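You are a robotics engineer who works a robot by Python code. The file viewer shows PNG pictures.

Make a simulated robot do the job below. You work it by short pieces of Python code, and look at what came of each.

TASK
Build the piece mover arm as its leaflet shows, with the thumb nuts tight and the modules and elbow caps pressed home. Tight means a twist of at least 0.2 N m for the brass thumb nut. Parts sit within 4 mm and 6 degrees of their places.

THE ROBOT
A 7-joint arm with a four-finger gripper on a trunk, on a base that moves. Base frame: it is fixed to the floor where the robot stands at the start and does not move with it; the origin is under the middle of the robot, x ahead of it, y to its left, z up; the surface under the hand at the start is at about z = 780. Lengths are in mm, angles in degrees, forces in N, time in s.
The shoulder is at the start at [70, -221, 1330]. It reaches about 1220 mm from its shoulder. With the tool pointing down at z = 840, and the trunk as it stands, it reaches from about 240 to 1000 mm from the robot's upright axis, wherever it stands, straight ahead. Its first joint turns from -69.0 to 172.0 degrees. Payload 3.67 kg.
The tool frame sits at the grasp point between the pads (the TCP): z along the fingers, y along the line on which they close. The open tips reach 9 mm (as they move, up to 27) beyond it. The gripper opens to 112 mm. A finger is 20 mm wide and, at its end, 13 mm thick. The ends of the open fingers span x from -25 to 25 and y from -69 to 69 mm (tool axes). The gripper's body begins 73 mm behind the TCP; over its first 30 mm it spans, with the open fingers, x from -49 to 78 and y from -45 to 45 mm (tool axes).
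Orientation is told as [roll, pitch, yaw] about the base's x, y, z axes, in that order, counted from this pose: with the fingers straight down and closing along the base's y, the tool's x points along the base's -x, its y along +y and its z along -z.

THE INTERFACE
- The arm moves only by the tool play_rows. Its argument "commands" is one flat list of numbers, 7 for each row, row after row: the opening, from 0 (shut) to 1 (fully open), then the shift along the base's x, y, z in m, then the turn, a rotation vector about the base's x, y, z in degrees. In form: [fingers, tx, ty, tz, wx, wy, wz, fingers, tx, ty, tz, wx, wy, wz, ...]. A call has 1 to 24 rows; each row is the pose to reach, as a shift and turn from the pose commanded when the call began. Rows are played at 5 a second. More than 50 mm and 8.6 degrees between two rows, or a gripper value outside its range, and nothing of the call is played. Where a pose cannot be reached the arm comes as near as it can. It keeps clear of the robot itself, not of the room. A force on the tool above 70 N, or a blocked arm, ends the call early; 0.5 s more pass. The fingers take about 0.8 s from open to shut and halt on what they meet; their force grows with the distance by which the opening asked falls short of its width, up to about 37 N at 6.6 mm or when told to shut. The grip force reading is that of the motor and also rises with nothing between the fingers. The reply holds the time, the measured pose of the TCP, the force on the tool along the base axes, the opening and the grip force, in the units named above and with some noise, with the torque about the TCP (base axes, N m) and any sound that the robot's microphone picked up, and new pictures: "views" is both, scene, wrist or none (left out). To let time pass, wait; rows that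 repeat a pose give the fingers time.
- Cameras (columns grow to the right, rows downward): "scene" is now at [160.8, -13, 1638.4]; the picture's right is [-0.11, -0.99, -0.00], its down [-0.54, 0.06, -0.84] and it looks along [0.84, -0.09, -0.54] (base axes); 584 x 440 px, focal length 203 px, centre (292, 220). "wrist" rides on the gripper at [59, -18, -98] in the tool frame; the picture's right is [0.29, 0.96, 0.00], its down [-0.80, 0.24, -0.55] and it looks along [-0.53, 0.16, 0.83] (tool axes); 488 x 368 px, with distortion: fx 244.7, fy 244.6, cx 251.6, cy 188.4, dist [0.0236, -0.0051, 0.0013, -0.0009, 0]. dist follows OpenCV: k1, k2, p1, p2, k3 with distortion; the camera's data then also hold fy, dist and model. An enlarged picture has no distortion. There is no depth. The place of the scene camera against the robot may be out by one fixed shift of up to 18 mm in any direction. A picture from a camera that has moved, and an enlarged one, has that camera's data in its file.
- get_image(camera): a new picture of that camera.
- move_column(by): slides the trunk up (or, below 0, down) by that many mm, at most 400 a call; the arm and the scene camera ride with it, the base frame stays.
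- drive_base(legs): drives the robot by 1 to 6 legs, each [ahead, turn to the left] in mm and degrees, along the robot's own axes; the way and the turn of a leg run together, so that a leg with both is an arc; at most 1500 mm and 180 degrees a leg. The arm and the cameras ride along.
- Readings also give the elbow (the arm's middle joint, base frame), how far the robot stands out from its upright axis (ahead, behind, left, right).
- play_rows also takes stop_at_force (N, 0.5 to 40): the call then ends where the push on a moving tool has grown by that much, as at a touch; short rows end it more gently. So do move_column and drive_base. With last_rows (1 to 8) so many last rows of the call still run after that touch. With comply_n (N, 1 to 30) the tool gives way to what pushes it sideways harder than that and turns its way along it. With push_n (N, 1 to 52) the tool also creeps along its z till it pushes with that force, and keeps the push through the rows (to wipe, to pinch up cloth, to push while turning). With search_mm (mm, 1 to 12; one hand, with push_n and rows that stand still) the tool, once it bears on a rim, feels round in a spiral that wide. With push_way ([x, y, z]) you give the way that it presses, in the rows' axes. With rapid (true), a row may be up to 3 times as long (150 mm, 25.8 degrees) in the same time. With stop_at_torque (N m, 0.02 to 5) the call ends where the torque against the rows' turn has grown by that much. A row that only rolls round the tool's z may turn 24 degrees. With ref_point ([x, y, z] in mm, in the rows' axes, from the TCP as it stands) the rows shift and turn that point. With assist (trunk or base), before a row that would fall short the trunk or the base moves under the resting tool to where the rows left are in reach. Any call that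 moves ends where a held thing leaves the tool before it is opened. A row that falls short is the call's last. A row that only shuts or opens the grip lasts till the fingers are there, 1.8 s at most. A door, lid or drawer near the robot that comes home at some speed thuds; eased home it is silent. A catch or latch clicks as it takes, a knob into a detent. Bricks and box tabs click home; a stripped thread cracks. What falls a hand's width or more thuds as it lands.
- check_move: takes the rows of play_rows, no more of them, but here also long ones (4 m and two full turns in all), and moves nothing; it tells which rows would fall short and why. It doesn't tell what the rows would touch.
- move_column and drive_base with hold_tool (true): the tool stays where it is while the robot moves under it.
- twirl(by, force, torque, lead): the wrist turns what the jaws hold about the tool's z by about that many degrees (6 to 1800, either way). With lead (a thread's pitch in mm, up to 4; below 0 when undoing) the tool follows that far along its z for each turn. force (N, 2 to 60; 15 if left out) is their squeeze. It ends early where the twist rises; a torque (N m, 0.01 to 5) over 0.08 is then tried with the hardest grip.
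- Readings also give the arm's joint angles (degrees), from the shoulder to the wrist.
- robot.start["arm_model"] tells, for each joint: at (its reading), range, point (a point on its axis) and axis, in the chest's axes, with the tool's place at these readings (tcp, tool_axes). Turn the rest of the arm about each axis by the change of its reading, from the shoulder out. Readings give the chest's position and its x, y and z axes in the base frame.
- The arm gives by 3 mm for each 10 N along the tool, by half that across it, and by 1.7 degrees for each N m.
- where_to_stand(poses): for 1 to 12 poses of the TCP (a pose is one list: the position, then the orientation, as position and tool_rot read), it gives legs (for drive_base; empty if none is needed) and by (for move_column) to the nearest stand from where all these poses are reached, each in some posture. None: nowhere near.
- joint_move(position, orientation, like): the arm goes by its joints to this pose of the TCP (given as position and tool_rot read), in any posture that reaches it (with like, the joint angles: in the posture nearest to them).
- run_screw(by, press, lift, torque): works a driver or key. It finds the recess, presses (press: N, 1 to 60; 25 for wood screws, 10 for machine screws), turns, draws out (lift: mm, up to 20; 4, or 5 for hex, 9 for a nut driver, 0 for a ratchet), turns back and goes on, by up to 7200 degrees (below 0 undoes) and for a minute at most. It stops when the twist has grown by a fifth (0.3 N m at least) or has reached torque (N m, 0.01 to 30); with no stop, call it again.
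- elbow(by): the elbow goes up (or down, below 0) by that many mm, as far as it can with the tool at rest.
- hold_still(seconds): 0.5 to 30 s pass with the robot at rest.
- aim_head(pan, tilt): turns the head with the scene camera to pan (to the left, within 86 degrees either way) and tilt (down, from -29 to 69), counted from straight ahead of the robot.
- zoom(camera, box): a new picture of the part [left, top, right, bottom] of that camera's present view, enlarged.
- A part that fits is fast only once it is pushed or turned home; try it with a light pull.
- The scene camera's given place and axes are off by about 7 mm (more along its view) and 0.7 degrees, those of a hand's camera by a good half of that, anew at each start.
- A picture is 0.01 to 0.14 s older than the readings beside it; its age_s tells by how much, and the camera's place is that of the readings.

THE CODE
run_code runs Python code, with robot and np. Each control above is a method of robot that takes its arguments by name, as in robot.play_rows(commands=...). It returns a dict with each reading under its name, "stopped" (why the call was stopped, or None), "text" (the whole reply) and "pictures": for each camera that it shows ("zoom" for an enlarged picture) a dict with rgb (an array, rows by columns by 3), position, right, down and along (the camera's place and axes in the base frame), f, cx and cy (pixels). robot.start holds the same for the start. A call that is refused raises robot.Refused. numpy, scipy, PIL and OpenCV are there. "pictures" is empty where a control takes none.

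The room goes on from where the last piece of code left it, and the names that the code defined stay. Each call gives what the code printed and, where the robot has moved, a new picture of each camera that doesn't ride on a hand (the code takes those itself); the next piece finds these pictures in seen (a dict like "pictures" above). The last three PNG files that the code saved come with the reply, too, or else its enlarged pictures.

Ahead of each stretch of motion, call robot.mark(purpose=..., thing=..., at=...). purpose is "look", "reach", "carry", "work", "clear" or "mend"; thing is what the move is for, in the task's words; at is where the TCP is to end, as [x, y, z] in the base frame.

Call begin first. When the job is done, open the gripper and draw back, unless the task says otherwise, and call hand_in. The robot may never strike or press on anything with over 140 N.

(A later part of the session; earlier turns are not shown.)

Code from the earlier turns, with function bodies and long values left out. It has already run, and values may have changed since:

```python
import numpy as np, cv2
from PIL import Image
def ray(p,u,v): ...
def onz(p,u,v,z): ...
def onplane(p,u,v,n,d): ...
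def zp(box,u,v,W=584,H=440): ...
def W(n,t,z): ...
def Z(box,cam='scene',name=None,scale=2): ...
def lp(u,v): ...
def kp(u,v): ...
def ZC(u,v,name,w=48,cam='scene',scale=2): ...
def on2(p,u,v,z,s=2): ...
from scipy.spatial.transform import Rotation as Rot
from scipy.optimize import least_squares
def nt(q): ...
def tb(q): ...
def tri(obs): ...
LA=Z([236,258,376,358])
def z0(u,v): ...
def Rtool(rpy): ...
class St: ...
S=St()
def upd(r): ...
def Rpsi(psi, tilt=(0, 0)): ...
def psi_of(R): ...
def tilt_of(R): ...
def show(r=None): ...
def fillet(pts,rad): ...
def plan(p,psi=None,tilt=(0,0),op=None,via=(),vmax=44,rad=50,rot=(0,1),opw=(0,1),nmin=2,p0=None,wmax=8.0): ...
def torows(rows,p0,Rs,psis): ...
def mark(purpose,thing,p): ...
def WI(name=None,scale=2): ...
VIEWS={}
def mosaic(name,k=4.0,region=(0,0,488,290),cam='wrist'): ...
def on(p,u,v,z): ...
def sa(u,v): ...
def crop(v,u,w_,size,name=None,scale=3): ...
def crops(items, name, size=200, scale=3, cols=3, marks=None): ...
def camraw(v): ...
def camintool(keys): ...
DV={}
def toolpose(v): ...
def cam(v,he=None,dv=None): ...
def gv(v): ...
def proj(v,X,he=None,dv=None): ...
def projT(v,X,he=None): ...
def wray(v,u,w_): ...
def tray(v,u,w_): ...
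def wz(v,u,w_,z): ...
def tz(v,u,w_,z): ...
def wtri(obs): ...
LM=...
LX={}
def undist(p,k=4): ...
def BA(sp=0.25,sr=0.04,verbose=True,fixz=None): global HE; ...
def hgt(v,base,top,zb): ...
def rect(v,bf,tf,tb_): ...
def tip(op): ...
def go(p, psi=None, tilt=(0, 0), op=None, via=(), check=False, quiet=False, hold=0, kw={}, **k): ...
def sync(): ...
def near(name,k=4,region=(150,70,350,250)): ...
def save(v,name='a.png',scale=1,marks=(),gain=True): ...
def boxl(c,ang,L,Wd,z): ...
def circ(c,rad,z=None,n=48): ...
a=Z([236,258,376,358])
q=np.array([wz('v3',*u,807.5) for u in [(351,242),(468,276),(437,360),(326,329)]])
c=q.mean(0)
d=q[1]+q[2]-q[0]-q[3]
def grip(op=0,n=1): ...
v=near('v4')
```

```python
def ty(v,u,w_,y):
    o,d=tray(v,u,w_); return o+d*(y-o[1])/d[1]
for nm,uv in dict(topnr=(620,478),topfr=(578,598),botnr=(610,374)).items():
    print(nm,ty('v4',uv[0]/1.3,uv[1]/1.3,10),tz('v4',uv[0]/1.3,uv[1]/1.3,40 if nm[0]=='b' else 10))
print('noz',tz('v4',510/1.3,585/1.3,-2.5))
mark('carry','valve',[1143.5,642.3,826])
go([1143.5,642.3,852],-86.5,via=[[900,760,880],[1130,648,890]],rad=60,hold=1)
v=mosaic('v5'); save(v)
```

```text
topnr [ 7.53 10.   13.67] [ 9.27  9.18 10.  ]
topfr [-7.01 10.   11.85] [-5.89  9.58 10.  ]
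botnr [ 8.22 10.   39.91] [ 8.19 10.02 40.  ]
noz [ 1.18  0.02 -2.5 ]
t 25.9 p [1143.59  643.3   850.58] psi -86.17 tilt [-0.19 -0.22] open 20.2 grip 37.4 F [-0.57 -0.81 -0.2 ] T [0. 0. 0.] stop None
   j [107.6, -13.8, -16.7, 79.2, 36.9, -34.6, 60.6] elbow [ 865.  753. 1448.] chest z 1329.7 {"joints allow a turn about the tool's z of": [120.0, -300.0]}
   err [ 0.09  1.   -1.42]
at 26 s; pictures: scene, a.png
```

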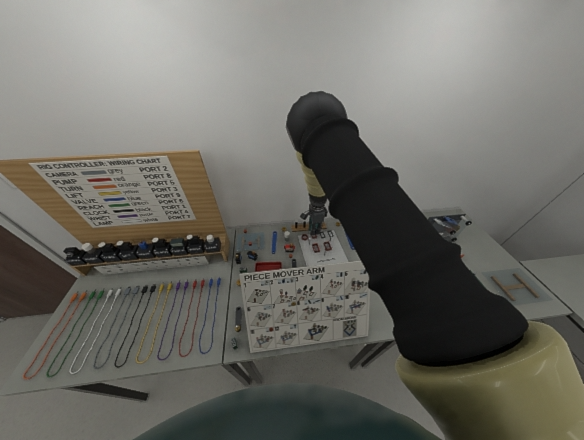

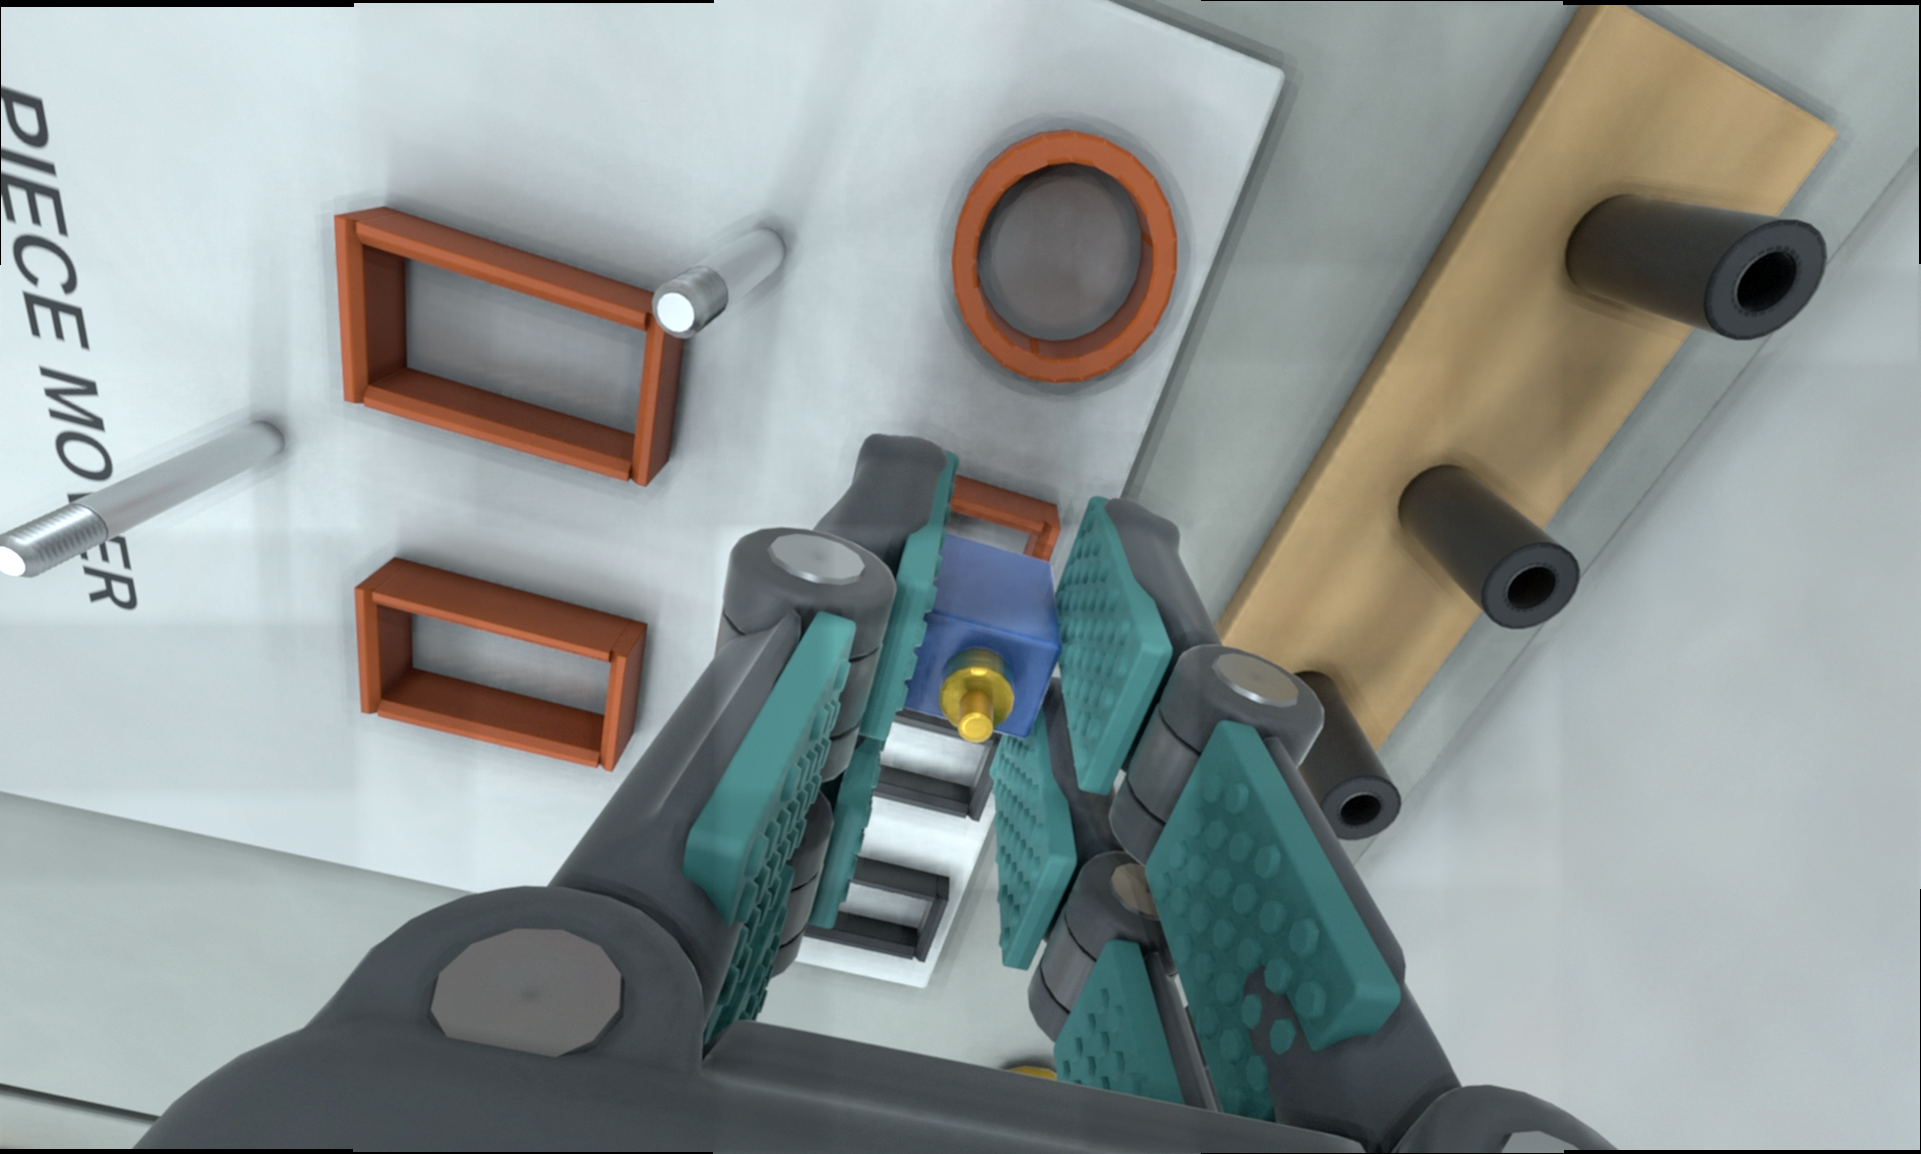

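```python
crops([('v5',370,230),('v5',640,460),('v5',380,580),('v5',620,640),('v5',370,700),('v5',610,750),('v5',690,300),('v5',1020,520)],'a.png',size=130,scale=3,cols=4)
crops([('v1',951,430),('v1',1096,1070),('v1',970,1050),('v1',838,1020)],'b.png',size=100,scale=3,cols=4)
```

```text
at 26 s; pictures: a.png, b.png
```

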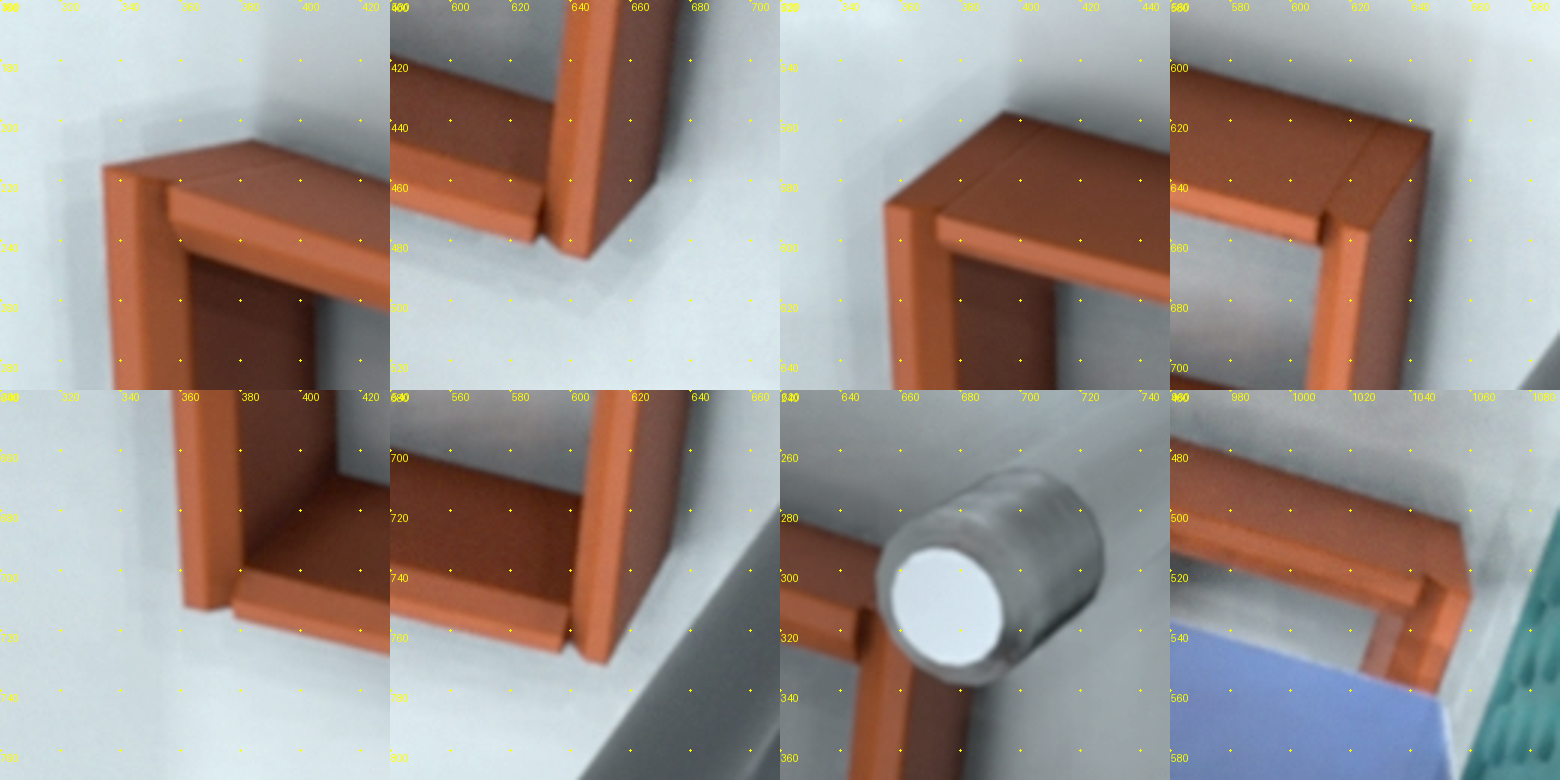

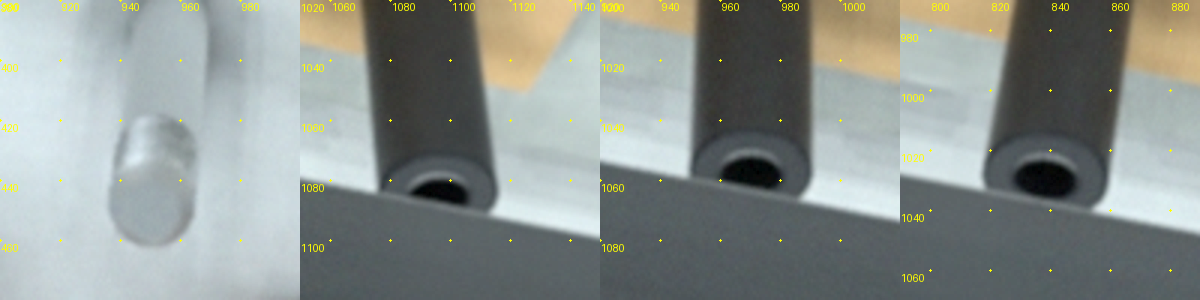

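```python
LM['skLb']=[('v1',1101,504),('v2',992,1016),('v5',384,206.5)]
LM['sL_FH']=[('v1',1106,522),('v5',334.5,215.5)]
LM['sL_FL']=[('v1',1002,498),('v5',345,401)]
LM['sL_BL']=[('v1',963,659),('v5',646,486)]
LM['sR_FH']=[('v1',872,467),('v5',355,588)]
LM['sR_FL']=[('v1',762,442),('v5',361,712)]
LM['sR_BL']=[('v1',743,613),('v5',612.5,771)]
LM['sR_BH']=[('v1',842,634),('v5',626,657)]
LM['sRb']=[('v1',876,451),('v5',395,557)]
LM['vs_BH']=[('v1',955,851),('v5',1060,524)]
LM['st1']=[('v1',1098,804),('v5',676,312)]
LM['st3']=[('v1',950.5,448.5),('v5',9,560)]
LM['sp1']=[('v1',1096,1084),('v5',1765,279)]
LM['sp2']=[('v1',970.5,1057),('v5',1531,586)]
LM['sp3']=[('v1',838.5,1028.5),('v5',1360,807)]
LM['plBL']=[('v1',1151,887),('v5',1283,73)]
LM['m1_BL']=[('v1',740,817),('v5',978,820)]
BA()
```

```text
HE [ 5.27  0.91 -8.77  0.24 -0.02  0.08] sd [0.4  0.29 0.57 0.09 0.11 0.07] fing [24.07  5.3  -0.47] {'v2': (56.2, 25.5), 'v1': (79.6, 20.9), 'v0': (112.1, 9.0)} rms 0.38
Fv2 2.7
Fv1 2.0
Fv0 1.6
v1 [ 0.12  0.01 -0.04  0.01 -0.    0.01] {}
v2 [-0.14 -0.41  0.03 -0.01  0.01 -0.01] {}
v3 [ 0.01  0.3  -0.07  0.01 -0.   -0.  ] {}
v5 [ 0.02  0.05  0.09 -0.   -0.   -0.01] {}
wl [ 0.04 -0.01  0.01 -0.   -0.01 -0.01] {}
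wv [-0.05  0.01 -0.01 -0.    0.01  0.01] {}
  pinL [938.99 773.78 803.7 ] [0.4 0.4 0.8]
  lk1s [1076.81  859.06  782.99] [0.6 0.5 1. ]
  skLb [1040.17  661.17  786.42] [0.3 0.3 0.7]
  P [985.16 657.69 785.52] [0.4 0.4 0.9]
  foot [849.27 546.   779.95] [0.6 1.3 1.1]
  vfoot [878.86 763.15 776.4 ] [0.4 0.6 1.5]
  vfoot2 [896.58 771.18 775.47] [0.5 0.7 2.1]
  vtop [878.8  763.15 805.33] [0.3 0.6 1.3]
  vnoz [890.87 760.04 818.69] [0.5 0.6 1.4]
  sL_FH [1040.02  661.1   799.76] [0.4 0.3 0.7]
  sL_FL [1041.61  634.38  799.77] [0.4 0.3 0.7]
  sL_BL [1087.93  637.33  799.7 ] [0.3 0.4 0.8]
  sR_FH [1043.51  601.54  799.97] [0.4 0.4 0.7]
  sR_FL [1045.03  575.09  800.2 ] [0.4 0.4 0.8]
  sR_BL [1091.39  577.73  799.85] [0.3 0.5 0.8]
  sR_BH [1089.89  604.2   799.81] [0.3 0.4 0.8]
  sRb [1043.59  601.44  786.26] [0.4 0.4 0.8]
  vs_BH [1154.52  654.34  797.79] [0.4 0.4 1.1]
  st1 [1096.51  675.98  839.85] [0.3 0.3 0.7]
  st3 [1021.97  616.87  839.87] [0.4 0.3 0.6]
  sp1 [1220.14  722.91  821.51] [1.3 0.5 1.7]
  sp2 [1219.07  678.1   821.81] [1.  0.4 1.3]
  sp3 [1218.05  633.38  821.61] [0.8 0.5 1.1]
  plBL [1160.73  724.08  785.34] [0.5 0.4 1.4]
  m1_BL [1164.36  587.03  793.77] [0.5 0.6 1. ]
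at 26 s; pictures: none, as the robot has not moved
```

```python
ZP=786.2; ZT=778.2; AL=3.35
rect('v1',[(902,748),(974,762)],[(898,769),(973,784)],[(884,838),(955,851)])
rect('v1',[(758,703),(826,716)],[(753,717),(823,731)],[(740,817),(806,830)])
def fitcirc(v,uvs,z):
    P=np.array([wz(v,*u,z) for u in uvs])[:,:2]
    A=np.c_[2*P,np.ones(len(P))]; s=np.linalg.lstsq(A,(P**2).sum(1),rcond=None)[0]; r_=np.sqrt(s[2]+s[:2]@s[:2])
    return s[:2],r_,np.abs(np.linalg.norm(P-s[:2],axis=1)-r_).max()
for z in (800,801,802): print(z,fitcirc('v5',[(953,258),(1177,250),(1068,130),(1060,383)],z),fitcirc('v1',[(1032,843),(1137,843),(1085,885),(1080,803)],z))
PO=np.array([1065.72,619.42]); EA=np.array([np.cos(np.radians(AL)),np.sin(np.radians(AL))]); EB=np.array([-EA[1],EA[0]])
def PL(a,b,z=0): return np.array([*(PO+a*EA+b*EB),z])
def ab(q): return np.array([(q[:2]-PO)@EA,(q[:2]-PO)@EB])
print({k:ab(LX[k]) for k in ('st1','st3','vs_BH','m1_BL','plBL')})
def tcp_for(target,inhand,psi,tilt=(0,0)): return np.array(target,float)-Rpsi(psi,tilt)@np.array(inhand,float)
def held(inhand): return S.p+S.R@np.array(inhand,float)
VS=np.array([1142.1,642.2]); IH=[1.0,0,38.8]
go(tcp_for([*VS,801],IH,AL-90),AL-90,vmax=12,hold=1)
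print(held(IH))
v=near('v6'); save(v,scale=1.3,marks=[proj(v,boxl(VS,AL,26.6,22.6,798)),proj(v,boxl(held(IH),psi_of(S.R)+90,20,16,held(IH)[2]))])
```

```text
c [1142.42  641.85] top 797.8 len 26.6 wid 22.6 ang 3.8 3.6
c [1144.87  596.11] top 794.3 len 37.7 wid 20.5 ang 3.6 3.3
800 (array([1139.41,  691.5 ]), np.float64(16.329788700038232), np.float64(0.16242002654518473)) (array([1139.28,  691.24]), np.float64(16.2818225817944), np.float64(0.04529493607366675))
801 (array([1139.3,  691.6]), np.float64(16.22580131530738), np.float64(0.16138574287905882)) (array([1138.54,  690.89]), np.float64(16.213046856903386), np.float64(0.04510360655148915))
802 (array([1139.19,  691.7 ]), np.float64(16.121813930561128), np.float64(0.16035145923632754)) (array([1137.8 ,  690.54]), np.float64(16.144271131879076), np.float64(0.04491227715302415))
{'st1': array([34.04, 54.66]), 'st3': array([-43.83,   0.01]), 'vs_BH': array([90.69, 29.67]), 'm1_BL': array([ 96.58, -38.1 ]), 'plBL': array([100.96,  98.93])}
t 26.6 p [1142.12  641.99  839.49] psi -86.70 tilt [0.   0.28] open 20.2 grip 36.7 F [-0.39 -0.12  1.2 ] T [ 0.01 -0.02  0.  ] stop None
   j [106.6, -13.6, -16.9, 78.5, 36.8, -34.8, 61.1] elbow [ 869.  750. 1443.] chest z 1329.7 {"joints allow a turn about the tool's z of": [120.0, -300.0]}
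   err [-0.03  0.79 -0.31]
[1141.88  642.99  800.69]
at 27 s; pictures: scene, a.png
```

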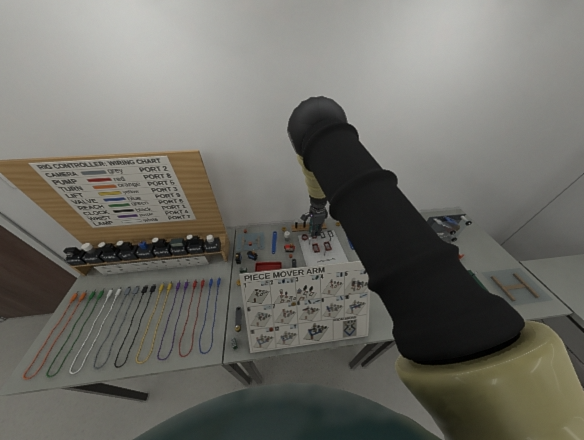

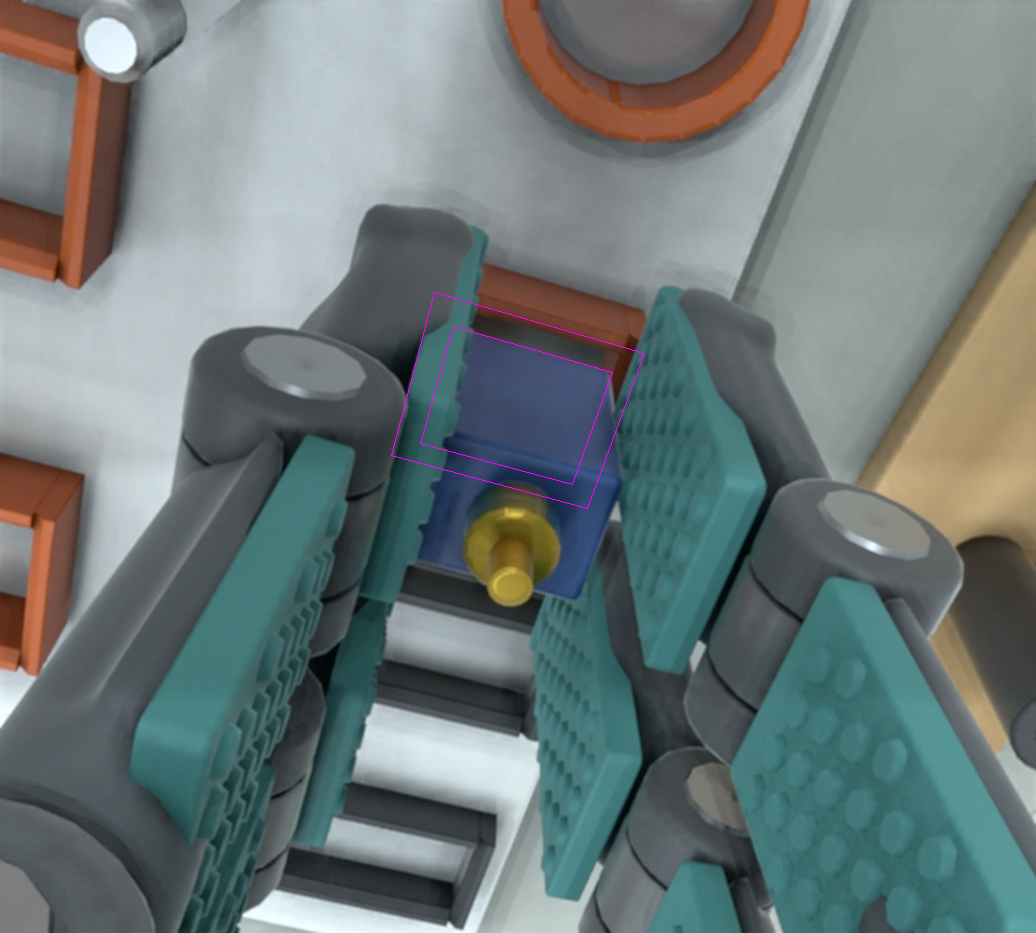

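```python
def pm(v,names): return [proj(v,LX[k])[0] for k in names]
LX['vsb_BH']=np.r_[LX['vs_BH'][:2],ZP]
mk=pm('v6',['st1','vs_BH','vsb_BH','sL_BL','sR_BH','m1_BL'])
print(np.array(mk))
crops([('v6',*mk[0]),('v6',*mk[1]),('v6',*mk[3]),('v6',*mk[4])],'a.png',size=90,scale=4,cols=4,marks=[mk]*4)
```

```text
[[ 78.3   49.81]
 [494.82 270.22]
 [490.22 244.42]
 [ 55.77 232.11]
 [ 37.14 410.96]
 [408.28 577.55]]
at 27 s; pictures: a.png
```

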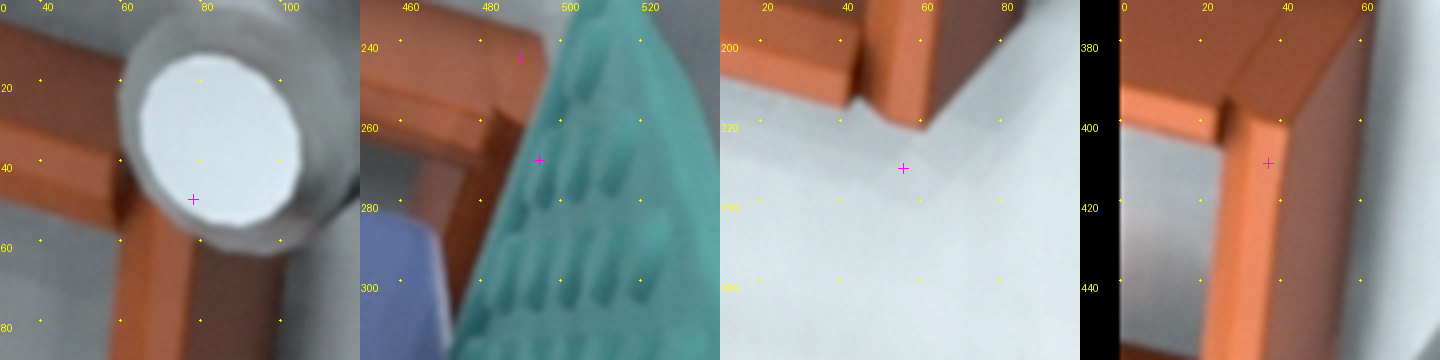

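```python
def locate(k,obs,sp=0.7,sr=0.15,use=True):
    X=np.array([LX[n] if isinstance(n,str) else n for n,_,_ in obs]); U=np.array([o[1:] for o in obs],float)
    f=lambda dv: np.r_[(proj(k,X,None,dv)-U).ravel()/1.5,dv[:3]/sp,dv[3:]/sr]
    dv=least_squares(f,np.zeros(6),loss='soft_l1',f_scale=2).x; DV[k]=dv
    p,R=toolpose(VIEWS[k]); p=p+dv[:3]; R=Rot.from_rotvec(dv[3:],degrees=True).as_matrix()@R
    print('dv',dv,'res',(proj(k,X)-U).round(1).tolist(),'p',p,'psi %.2f'%psi_of(R),'tilt',tilt_of(R))
    if use: S.p,S.R=p,R
def go(p,psi=None,tilt=(0,0),op=None,via=(),check=False,quiet=False,hold=0,kw={},**k):
    p=np.array(p,float)
    rows,psi0,t0,p0=plan(p,psi,tilt,op,via,**k)
    rows+= [rows[-1]]*hold
    if check:
        rr=rows if len(rows)<=24 else rows[1::2]+[rows[-1]]
        print(len(rows),robot.check_move(commands=torows(rr,p0,S.R,psi0))['text']); return
    Rs=S.R; ps=psi0; dist=np.linalg.norm(p-p0)+3*abs(rows[-1][2]-psi0)
    nch=int(np.ceil(len(rows)/24)); sz=int(np.ceil(len(rows)/nch))
    for i in range(0,len(rows),sz):
        ch=rows[i:i+sz]
        r=upd(robot.play_rows(commands=torows(ch,p0,Rs,ps),**kw))
        S.cop=ch[-1][0]; p0=ch[-1][1]; ps=ch[-1][2]; Rs=Rpsi(ps,ch[-1][3]); S.psi=ps
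        if r['stopped']: break
    free=not r['stopped'] and not any(x in kw for x in ('push_n','comply_n')) and 'fell short' not in r['text']
    fuse(p0,Rs,(0.3 if dist<70 else 0.6) if free else 1)
    if not quiet: show(); print('   meas-cmd',S.pm-p)
    return r
def fuse(pc=None,Rc=None,wgt=1):
    # blend the two noisy readings with what was commanded
    pr,Rr=S.p,S.R
    im=robot.get_image(camera='wrist')['pictures']['wrist']; S.img=im; pi,Ri=toolpose(im)
    S.pm=(pr+pi)/2; S.Rm=Rot.from_matrix([Rr,Ri]).mean().as_matrix()
    if pc is None or wgt==1: S.p,S.R=S.pm,S.Rm
    else: S.p=pc+wgt*(S.pm-pc); S.R=Rot.from_matrix([Rc,S.Rm]).mean(weights=[1-wgt,wgt]).as_matrix()
def grip(op=0,n=1):
    pc,Rc=S.p,S.R
    r=upd(robot.play_rows(commands=[op/112.,0,0,0,0,0,0]*n)); S.cop=op; fuse(pc,Rc,0.25); show(); print('   meas-est',S.pm-pc); return r
locate('v6',[('st1',85,35),('vsb_BH',495.5,239),('sL_BL',61.5,222.5),('sR_BH',42,401.5)])
print('valve now',held(IH))
go(tcp_for([*VS,ZP-3],IH,AL-90),AL-90,via=[tcp_for([*VS,799],IH,AL-90)],rad=1,vmax=3,kw=dict(stop_at_force=8))
print(held(IH))
```

```text
dv [-0.26 -1.36  0.52 -0.02  0.15  0.09] res [[0.6, 0.6], [-0.1, -2.0], [-0.6, 0.3], [-0.6, 1.2]] p [1141.86  640.64  840.02] psi -86.61 tilt [-0.02  0.42]
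valve now [1141.52  641.62  801.22]
t 28.9 p [1141.7   640.82  826.69] psi -86.67 tilt [-0.01 -0.14] open 20.2 grip 36.8 F [-1.    0.69  0.9 ] T [0.01 0.04 0.01] stop stopped in row 8: the force on the tool changed by as much as was asked; the commanded pose now lies on the row's line, as far along as the tool got
   j [105.5, -13.3, -16.6, 77.8, 37.0, -33.7, 60.9] elbow [ 873.  748. 1430.] chest z 1330.5 {"joints allow a turn about the tool's z of": [120.0, -300.0], 'stopped in row 8': "the force on the tool changed by as much as was asked; the commanded pose now lies on the row's line, as far along as the tool got"}
   meas-cmd [-0.46 -0.39  4.69]
[1141.73  641.81  787.89]
at 29 s; pictures: scene
```

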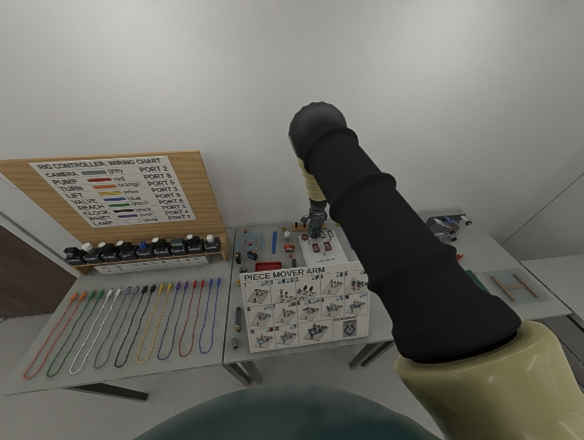

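```python
def press(F,n=4,op=None,**kw):
    o=(S.cop if op is None else op)/112.
    r=upd(robot.play_rows(commands=[o,0,0,0,0,0,0]*n,push_n=F,**kw)); fuse(); show(); return r
mark('work','valve',[*S.p[:2],825])
r=press(18); print(r['text'])
v=near('v7'); save(v,scale=1.0)
```

```text
t 29.8 p [1141.67  640.79  826.64] psi -86.61 tilt [ 0.   -0.17] open 20.2 grip 36.4 F [-4.13  0.67 18.7 ] T [0.06 0.11 0.05] stop None
   j [105.3, -13.2, -16.7, 77.5, 36.9, -33.8, 61.0] elbow [ 870.  747. 1431.] chest z 1329.0 {'mean force': [-2.11, 1.93, 13.13], "joints allow a turn about the tool's z of": [120.0, -300.0]}
t: 29.8
position: [1307.9, -39.0, 826.8]
tool_rot: [0.1, 0.0, -117.5]
contact_force: [-3.2, 2.7, 18.7]
mean force: [-2.11, 1.93, 13.13]
wrist_torque: [0.11, 0.06, 0.05]
opening: 20.2
gripper_force: 36.4
joint angles: [105.3, -13.2, -16.7, 77.5, 36.9, -33.8, 61.0]
elbow: [1130.6, 192.3, 1430.9]
joints allow a turn about the tool's z of: [120.0, -300.0]
trunk travel left (down, up): [-778.0, 62.0]
robot x, y, heading: [716.1, 594.2, -33.0]
stands out: [913.0, 280.0, 300.0, 302.0]
chest position: [712.9, 599.3, 1329.0]
chest axes: [[0.8387, -0.5446, 0.0013], [0.5446, 0.8387, -0.0002], [-0.001, 0.0009, 1.0]]
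head pan, tilt: [-5.1, 45.0]
at 30 s; pictures: scene, a.png
```

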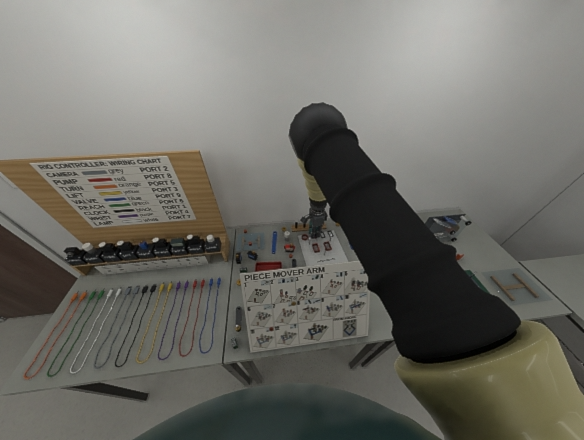

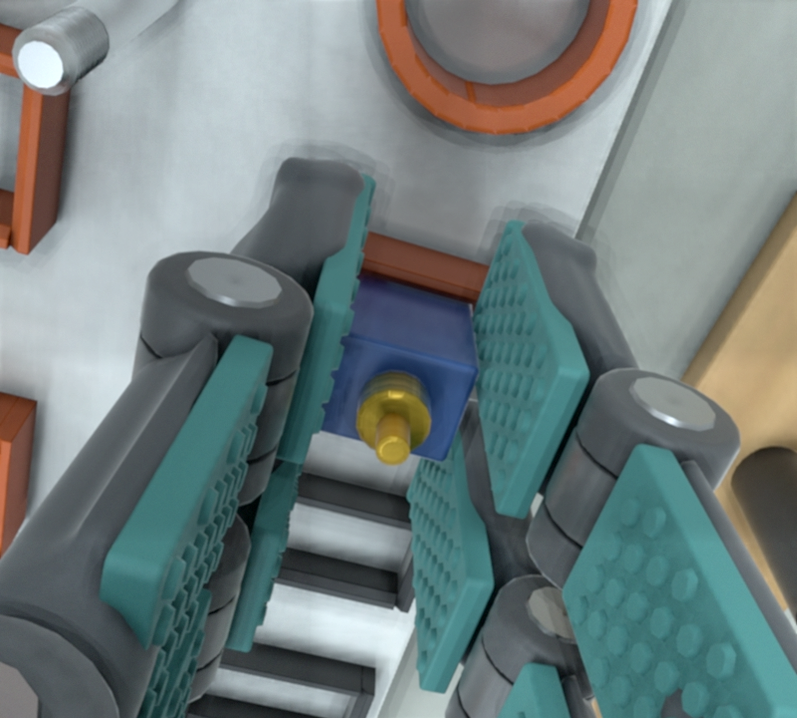

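```python
def tocmd():
    # the commanded pose lies beyond the measured one by the arm's give
    F=nt(S.r['contact_force']); F=np.where(np.abs(F)>1.5,F,0); S.rest=S.p.copy(); S.p=S.p-F*np.array([0.15,0.15,0.3])
def release(op,lift=30,n=2):
    tocmd(); q=S.rest; ps=psi_of(S.R); ps+=360*round((S.psi-ps)/360); tl=tilt_of(S.R)
    rows=[]
    if np.linalg.norm(q-S.p)>1: rows.append((S.cop,q,ps,tl))
    rows+=[(op,q,ps,tl)]*n
    for s in (0.35,1.0): rows.append((op,q+[0,0,lift*s],ps,tl))
    r=upd(robot.play_rows(commands=torows(rows,S.p,S.R,ps))); S.cop=op; fuse(); show(); return r
def leave(op,p,psi=None,via=(),op2=None,n=2,**k):
    # let go and flow straight on to the next place
    tocmd(); q=S.rest; ps=psi_of(S.R); ps+=360*round((S.psi-ps)/360); tl=tilt_of(S.R)
    pre=[]
    if np.linalg.norm(q-S.p)>1: pre.append((S.cop,q,ps,tl))
    pre+=[(op,q,ps,tl)]*n
    S.cop=op
    rows,psi0,t0,_=plan(np.array(p,float),psi,(0,0),op2,via,p0=q,**k)
    run(pre+rows+[rows[-1]],ps)
def run(rows,ps,kw={}):
    p0=S.p; Rs=S.R
    nch=int(np.ceil(len(rows)/24)); sz=int(np.ceil(len(rows)/nch))
    for i in range(0,len(rows),sz):
        ch=rows[i:i+sz]
        r=upd(robot.play_rows(commands=torows(ch,p0,Rs,ps),**kw))
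        S.cop=ch[-1][0]; p0=ch[-1][1]; ps=ch[-1][2]; Rs=Rpsi(ps,ch[-1][3]); S.psi=ps
        if r['stopped']: break
    fuse(); show(); print('   meas-cmd',S.pm-p0); return r
print('pump from v2',wz('v2',1552,958,ZT),wz('v2',1652,1125,845))
mark('clear','valve',[*S.p[:2],880])
release(36,lift=28)
mark('reach','pump',[1145,783,845])
go([1145,783,890],AL-90,op=48,via=[[1142,645,900],[1145,760,900]],rad=40,hold=1)
v=near('v8',region=(100,0,400,250)); save(v)
```

```text
pump from v2 [1151.88  783.18  778.2 ] [1132.6   785.36  845.  ]
t 31.4 p [1142.35  640.55  853.76] psi -86.58 tilt [-0.01 -0.2 ] open 35.6 grip 0.1 F [ 0.14 -0.03  0.1 ] T [ 0.01 -0.06  0.04] stop None
   j [108.1, -13.4, -16.4, 79.7, 36.6, -34.4, 60.8] elbow [ 864.  750. 1453.] chest z 1331.1 {"joints allow a turn about the tool's z of": [120.0, -300.0]}
t 33.3 p [1144.9   783.07  888.93] psi -86.84 tilt [0.09 0.08] open 48.2 grip 0.0 F [-0.15 -0.91  0.6 ] T [-0.01 -0.01 -0.01] stop None
   j [112.6, -15.4, -2.2, 79.0, 14.6, -33.8, 86.3] elbow [ 853.  781. 1492.] chest z 1331.1 {"joints allow a turn about the tool's z of": [100.0, -310.0]}
   meas-cmd [-0.17  0.11 -1.78]
at 33 s; pictures: scene, a.png
```

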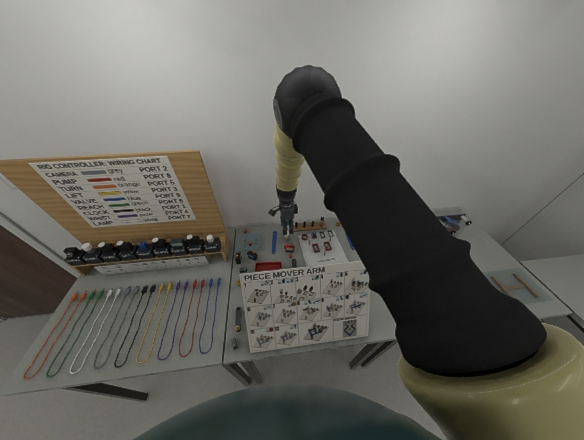

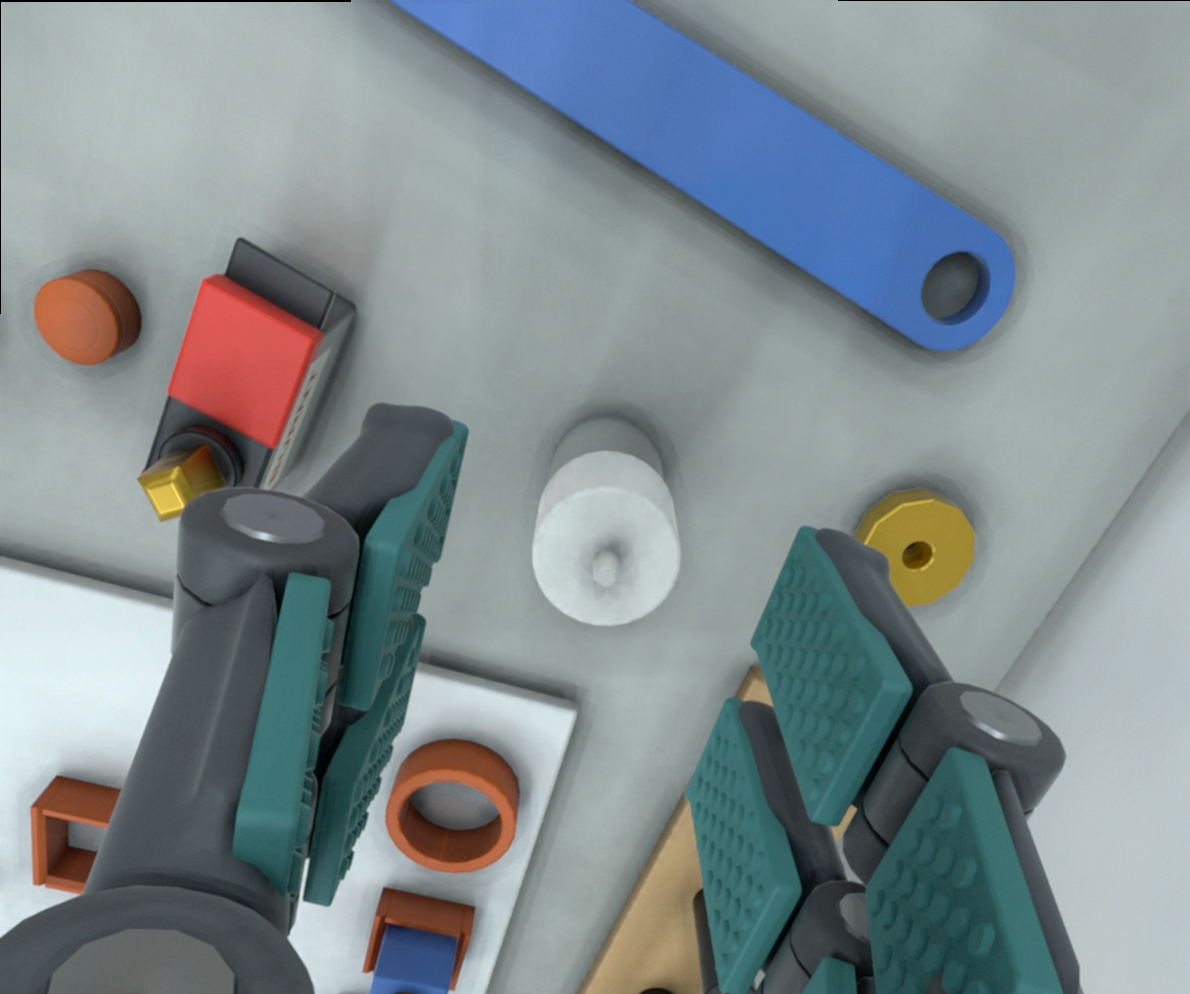

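```python
def add(k,**obs):
    for n,uv in obs.items():
        LM.setdefault(n,[]); LM[n]=[o for o in LM[n] if o[0]!=k]+[(k,*uv)]
add('v8',pnoz=(605,573),nutM=(918,555),lk1b=(956,287),capM=(78,321),plBL=(576,708),skLb=(58,775),sL_FH=(31,808),sL_FL=(33,883))
add('v2',pnoz=(1653,1125),nutM=(1708,1069),lk1b=(1841,943)); add('v1',capM=(1493,621))
add('v6',st1=(85,35),sL_BL=(61.5,222.5),sR_BH=(42,401.5))
BA(0.6,0.12,verbose=False); print({k:LX[k] for k in ('pnoz','nutM','lk1b','lk1s','capM','st1','st3','sL_FH','sR_BL','vfoot','pinL')},DV['v8'])
for z in (830,834,838): print(z,fitcirc('v8',[(533,553),(681,555),(606,625),(607,486)],z))
print(fitcirc('v8',[(553,462),(606,417),(660,460)],777))
```

```text
HE [ 5.15  0.59 -8.81  0.14  0.03  0.01] sd [0.47 0.37 0.68 0.12 0.14 0.08] fing [24.07  5.3  -0.45] {'v2': (56.2, 25.6), 'v1': (79.6, 20.9), 'v0': (112.1, 9.0)} rms 0.37
{'pnoz': array([1147.9 ,  782.66,  835.86]), 'nutM': array([1220.11,  791.05,  786.02]), 'lk1b': array([1200.29,  841.88,  782.99]), 'lk1s': array([1076.11,  859.14,  783.5 ]), 'capM': array([1039.13,  778.12,  787.55]), 'st1': array([1096.38,  676.45,  839.56]), 'st3': array([1021.91,  617.14,  839.49]), 'sL_FH': array([1040.02,  661.49,  799.65]), 'sR_BL': array([1091.49,  578.04,  799.29]), 'vfoot': array([878.63, 763.87, 777.56]), 'pinL': array([938.59, 774.  , 803.83])} [ 0.3  -0.12 -0.06  0.   -0.03  0.01]
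830 (array([1148.12,  783.12]), np.float64(13.18268969505502), np.float64(0.042710381509657225))
834 (array([1147.56,  784.65]), np.float64(12.863429049121496), np.float64(0.04167601407516308))
838 (array([1146.99,  786.17]), np.float64(12.544168403207507), np.float64(0.04064164667883574))
(array([1148.62,  782.01]), np.float64(12.229848070684872), np.float64(5.3786308740200184e-11))
at 33 s; pictures: none, as the robot has not moved
```

```python
def setview(k):
    p,R=toolpose(VIEWS[k]); dv=DV.get(k,np.zeros(6)); S.p=p+dv[:3]; S.R=Rot.from_rotvec(dv[3:],degrees=True).as_matrix()@R
setview('v8')
go([1148.2,782.8,833],AL-90,op=42,via=[[1148.2,782.8,870]],vmax=28)
grip(0); zg=S.p[2]
RING=(fitcirc('v5',[(953,258),(1177,250),(1068,130),(1060,383)],799.8)[0]+fitcirc('v1',[(1032,843),(1137,843),(1085,885),(1080,803)],799.8)[0])/2; print(RING)
IH=[0,0,zg-777.3]
mark('carry','pump',[*RING,ZP+IH[2]])
go([*RING,804+IH[2]],AL-90,via=[[1148,782,880],[*RING,885]],rad=30,vmax=36,hold=1)
v=near('v9',region=(100,0,400,250)); save(v,marks=[proj(v,circ(RING,16.3,799.8)),projT(v,circ([0,0],12.2,IH[2])),projT(v,circ([0,0],13.1,zg-829.5))])
```

```text
t 34.4 p [1148.13  782.64  832.99] psi -86.65 tilt [-0.04 -0.02] open 41.3 grip 0.0 F [-0.09 -0.05  0.4 ] T [-0.    0.04  0.02] stop None
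   j [107.1, -15.6, -3.5, 75.2, 14.5, -32.2, 86.4] elbow [ 864.  777. 1442.] chest z 1331.1 {"joints allow a turn about the tool's z of": [100.0, -310.0]}
   meas-cmd [-0.25 -0.52 -0.03]
t 34.9 p [1147.95  782.58  832.91] psi -86.65 tilt [-0.07 -0.04] open 24.5 grip 36.6 F [-1.22  0.67  1.4 ] T [0.02 0.03 0.  ] stop None
   j [107.1, -15.6, -3.4, 75.3, 14.5, -32.2, 86.3] elbow [ 862.  776. 1441.] chest z 1331.1 {'mean force': [0.13, 0.28, 0.61], "joints allow a turn about the tool's z of": [100.0, -310.0]}
   meas-est [-0.69 -0.26 -0.33]
[1139.25  691.94]
t 36.6 p [1138.92  692.69  860.18] psi -86.65 tilt [-0.08 -0.05] open 24.5 grip 36.7 F [-0.55  0.72  0.  ] T [-0.   -0.04  0.01] stop None
   j [110.6, -9.1, -4.1, 80.4, 13.5, -30.7, 80.1] elbow [ 865.  716. 1475.] chest z 1331.1 {"joints allow a turn about the tool's z of": [110.0, -300.0]}
   meas-cmd [-0.54  1.25  0.95]
at 37 s; pictures: scene, a.png
```

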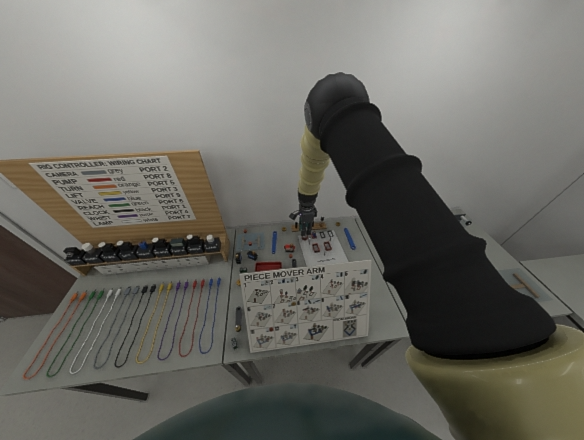

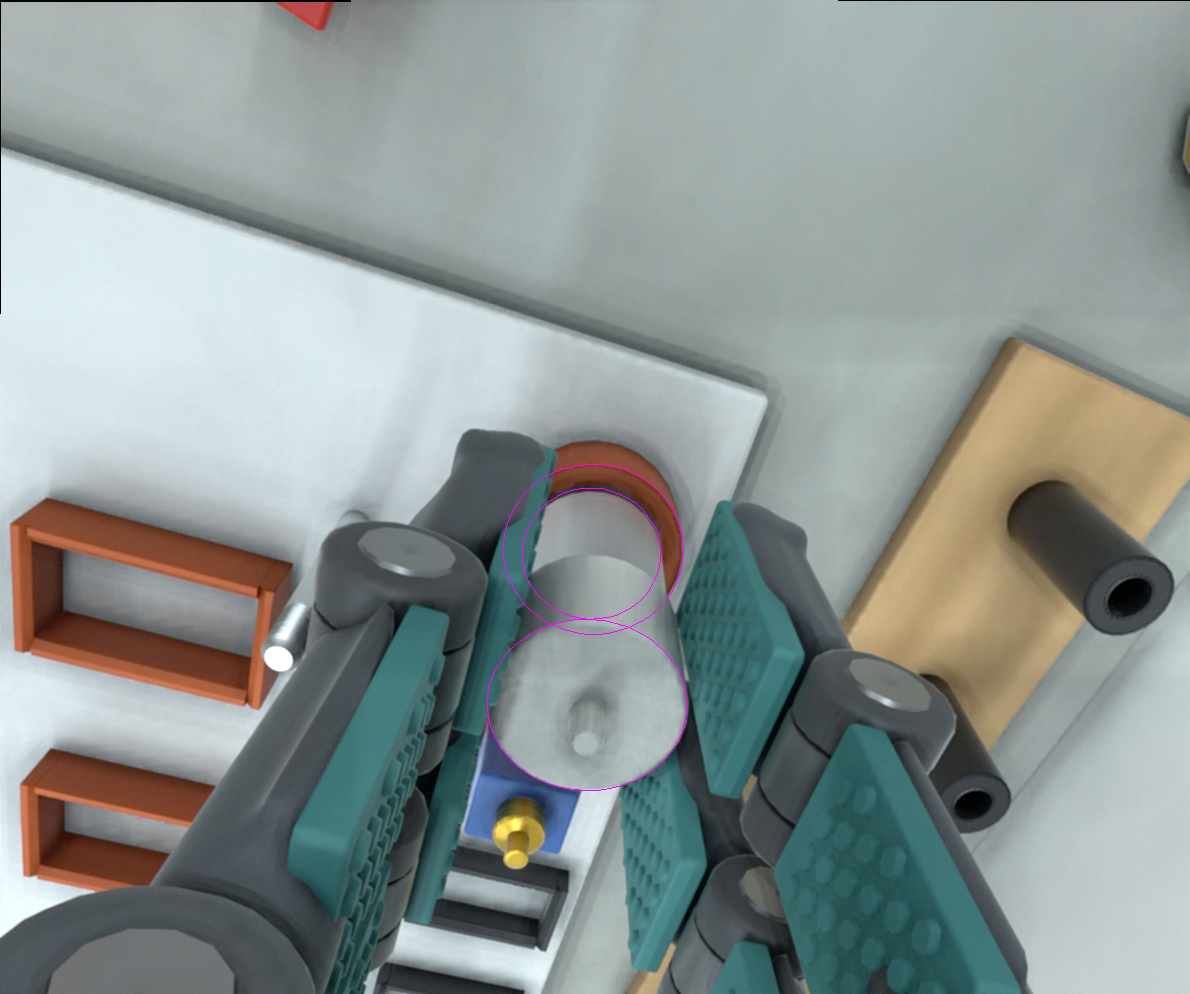

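```python
add('v9',st1=(278,657.5),skLb=(49,499),sL_FH=(11,523),sL_FL=(15,649),sL_BL=(260,711),plBL=(768,397),sp1=(1130,595),sp2=(974,803),sR_FH=(21,786),sRb=(51,750))
BA(0.6,0.12,verbose=False); setview('v9'); print(DV['v9'],S.p,tilt_of(S.R))
RING=(fitcirc('v5',[(953,258),(1177,250),(1068,130),(1060,383)],799.6)[0]+fitcirc('v1',[(1032,843),(1137,843),(1085,885),(1080,803)],799.6)[0])/2; print(RING,held(IH),{k:LX[k] for k in ('st1','st3','sp1','sp2','sp3','sL_FH','skLb')})
def insert(xy,zlip,zend,IH,psi,F=8,vmax=4,tilt=(0,0)):
    r=go(tcp_for([*xy[:2],zend],IH,psi,tilt),psi,tilt=tilt,via=[tcp_for([*xy[:2],zlip],IH,psi,tilt)],rad=1,vmax=vmax,kw=dict(stop_at_force=F)); print('   held at',held(IH)); return r
def show(r=None):
    r=r or S.r
    print('t',r['t'],'p',S.p,'psi %.2f'%psi_of(S.R),'tilt',tilt_of(S.R),'open',r['opening'],'grip',r['gripper_force'],'F',nt(r['contact_force']),'T',nt(r['wrist_torque']),'stop',(r['stopped'] or '')[:75])
    ex={k:v for k,v in r.items() if k not in ('stopped','text','t','position','tool_rot','contact_force','wrist_torque','opening','gripper_force','joint angles','elbow','trunk travel left (down, up)','robot x, y, heading','stands out','chest position','chest axes','head pan, tilt','pictures') and not k.startswith('joints allow') and not k.startswith('stopped in')}
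    print('   j',[round(x) for x in r['joint angles']],'elbow',nt(r['elbow']).round(),ex if ex else '')
insert(RING,801.5,ZP-3,IH,AL-90)
```

```text
HE [ 5.17  0.63 -8.81  0.15  0.02  0.02] sd [0.46 0.36 0.68 0.12 0.13 0.08] fing [24.07  5.3  -0.45] {'v2': (56.2, 25.6), 'v1': (79.6, 20.9), 'v0': (112.1, 9.0)} rms 0.38
[ 0.21  0.14 -0.04  0.03  0.06 -0.01] [1138.48  693.64  860.48] [-0.13 -0.11]
[1139.31  691.91] [1138.58  693.51  804.88] {'st1': array([1096.27,  676.39,  839.67]), 'st3': array([1021.89,  617.14,  839.55]), 'sp1': array([1220.4 ,  723.66,  821.15]), 'sp2': array([1219.46,  678.67,  821.26]), 'sp3': array([1218.3 ,  633.85,  821.27]), 'sL_FH': array([1039.97,  661.49,  799.57]), 'skLb': array([1040.13,  661.47,  785.93])}
t 37.9 p [1140.35  691.08  855.68] psi -86.72 tilt [-0.16 -0.12] open 24.5 grip 36.8 F [ 0.45  0.62 -1.2 ] T [ 0.01  0.05 -0.01] stop stopped in row 4: the force on the tool changed by as much as was asked; th
   j [110, -9, -4, 80, 14, -31, 80] elbow [ 864.  718. 1471.] 
   meas-cmd [ 1.04 -0.84 16.88]
   held at [1140.46  690.92  800.08]
at 38 s; pictures: scene
```

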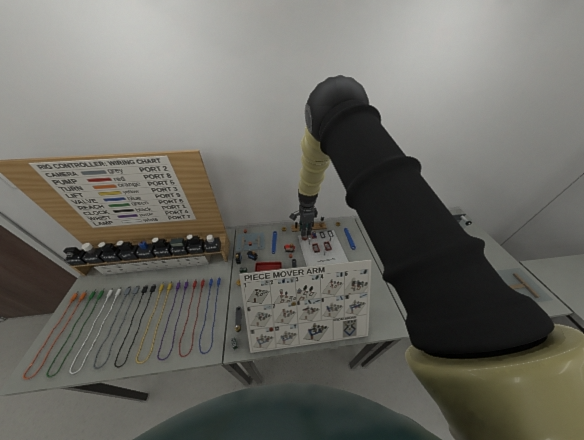

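```python
v=near('v10',region=(100,60,400,220)); save(v,marks=[proj(v,circ(RING,16.3,799.6)),projT(v,circ([0,0],12.2,IH[2]))]+pm('v10',['st1','skLb','sL_FH','sL_FL','sL_BL','plBL','sp1','sp2']))
print(toolpose(v)[0],S.r['chest position'])
```

```text
[1139.52  690.51  855.57] [714.5, 596.6, 1331.0]
at 38 s; pictures: a.png
```

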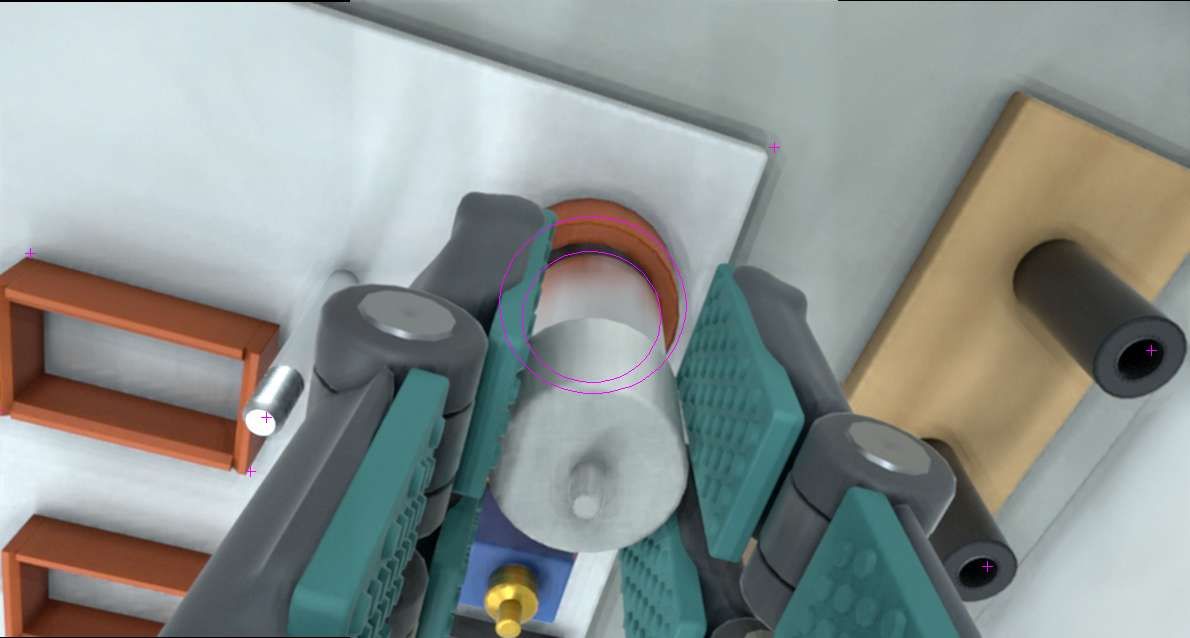

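```python
locate('v10',[('st1',260,422),('skLb',26,257),('sL_BL',245,475),('plBL',767,153),('sp1',1141,358),('sp2',979,571)])
print(held(IH),RING)
insert(RING,800.4,ZP-3,IH,AL-90)
```

```text
dv [ 0.71  1.31  0.21  0.01 -0.02  0.15] res [[-0.2, 0.2], [0.0, 0.3], [0.1, 0.0], [0.3, 0.1], [0.4, -1.2], [0.1, 0.3]] p [1140.23  691.82  855.77] psi -86.59 tilt [-0.21 -0.14]
[1140.37  691.62  800.17] [1139.31  691.91]
t 40.0 p [1138.78  690.96  841.78] psi -86.70 tilt [ 0.33 -0.08] open 24.5 grip 37.1 F [0.22 0.6  2.6 ] T [ 0.02  0.   -0.02] stop stopped in row 6: the force on the tool changed by as much as was asked; th
   j [109, -9, -4, 79, 14, -30, 80] elbow [ 869.  714. 1462.] 
   meas-cmd [-0.54 -0.95  2.98]
   held at [1138.85  691.28  786.18]
at 40 s; pictures: scene
```

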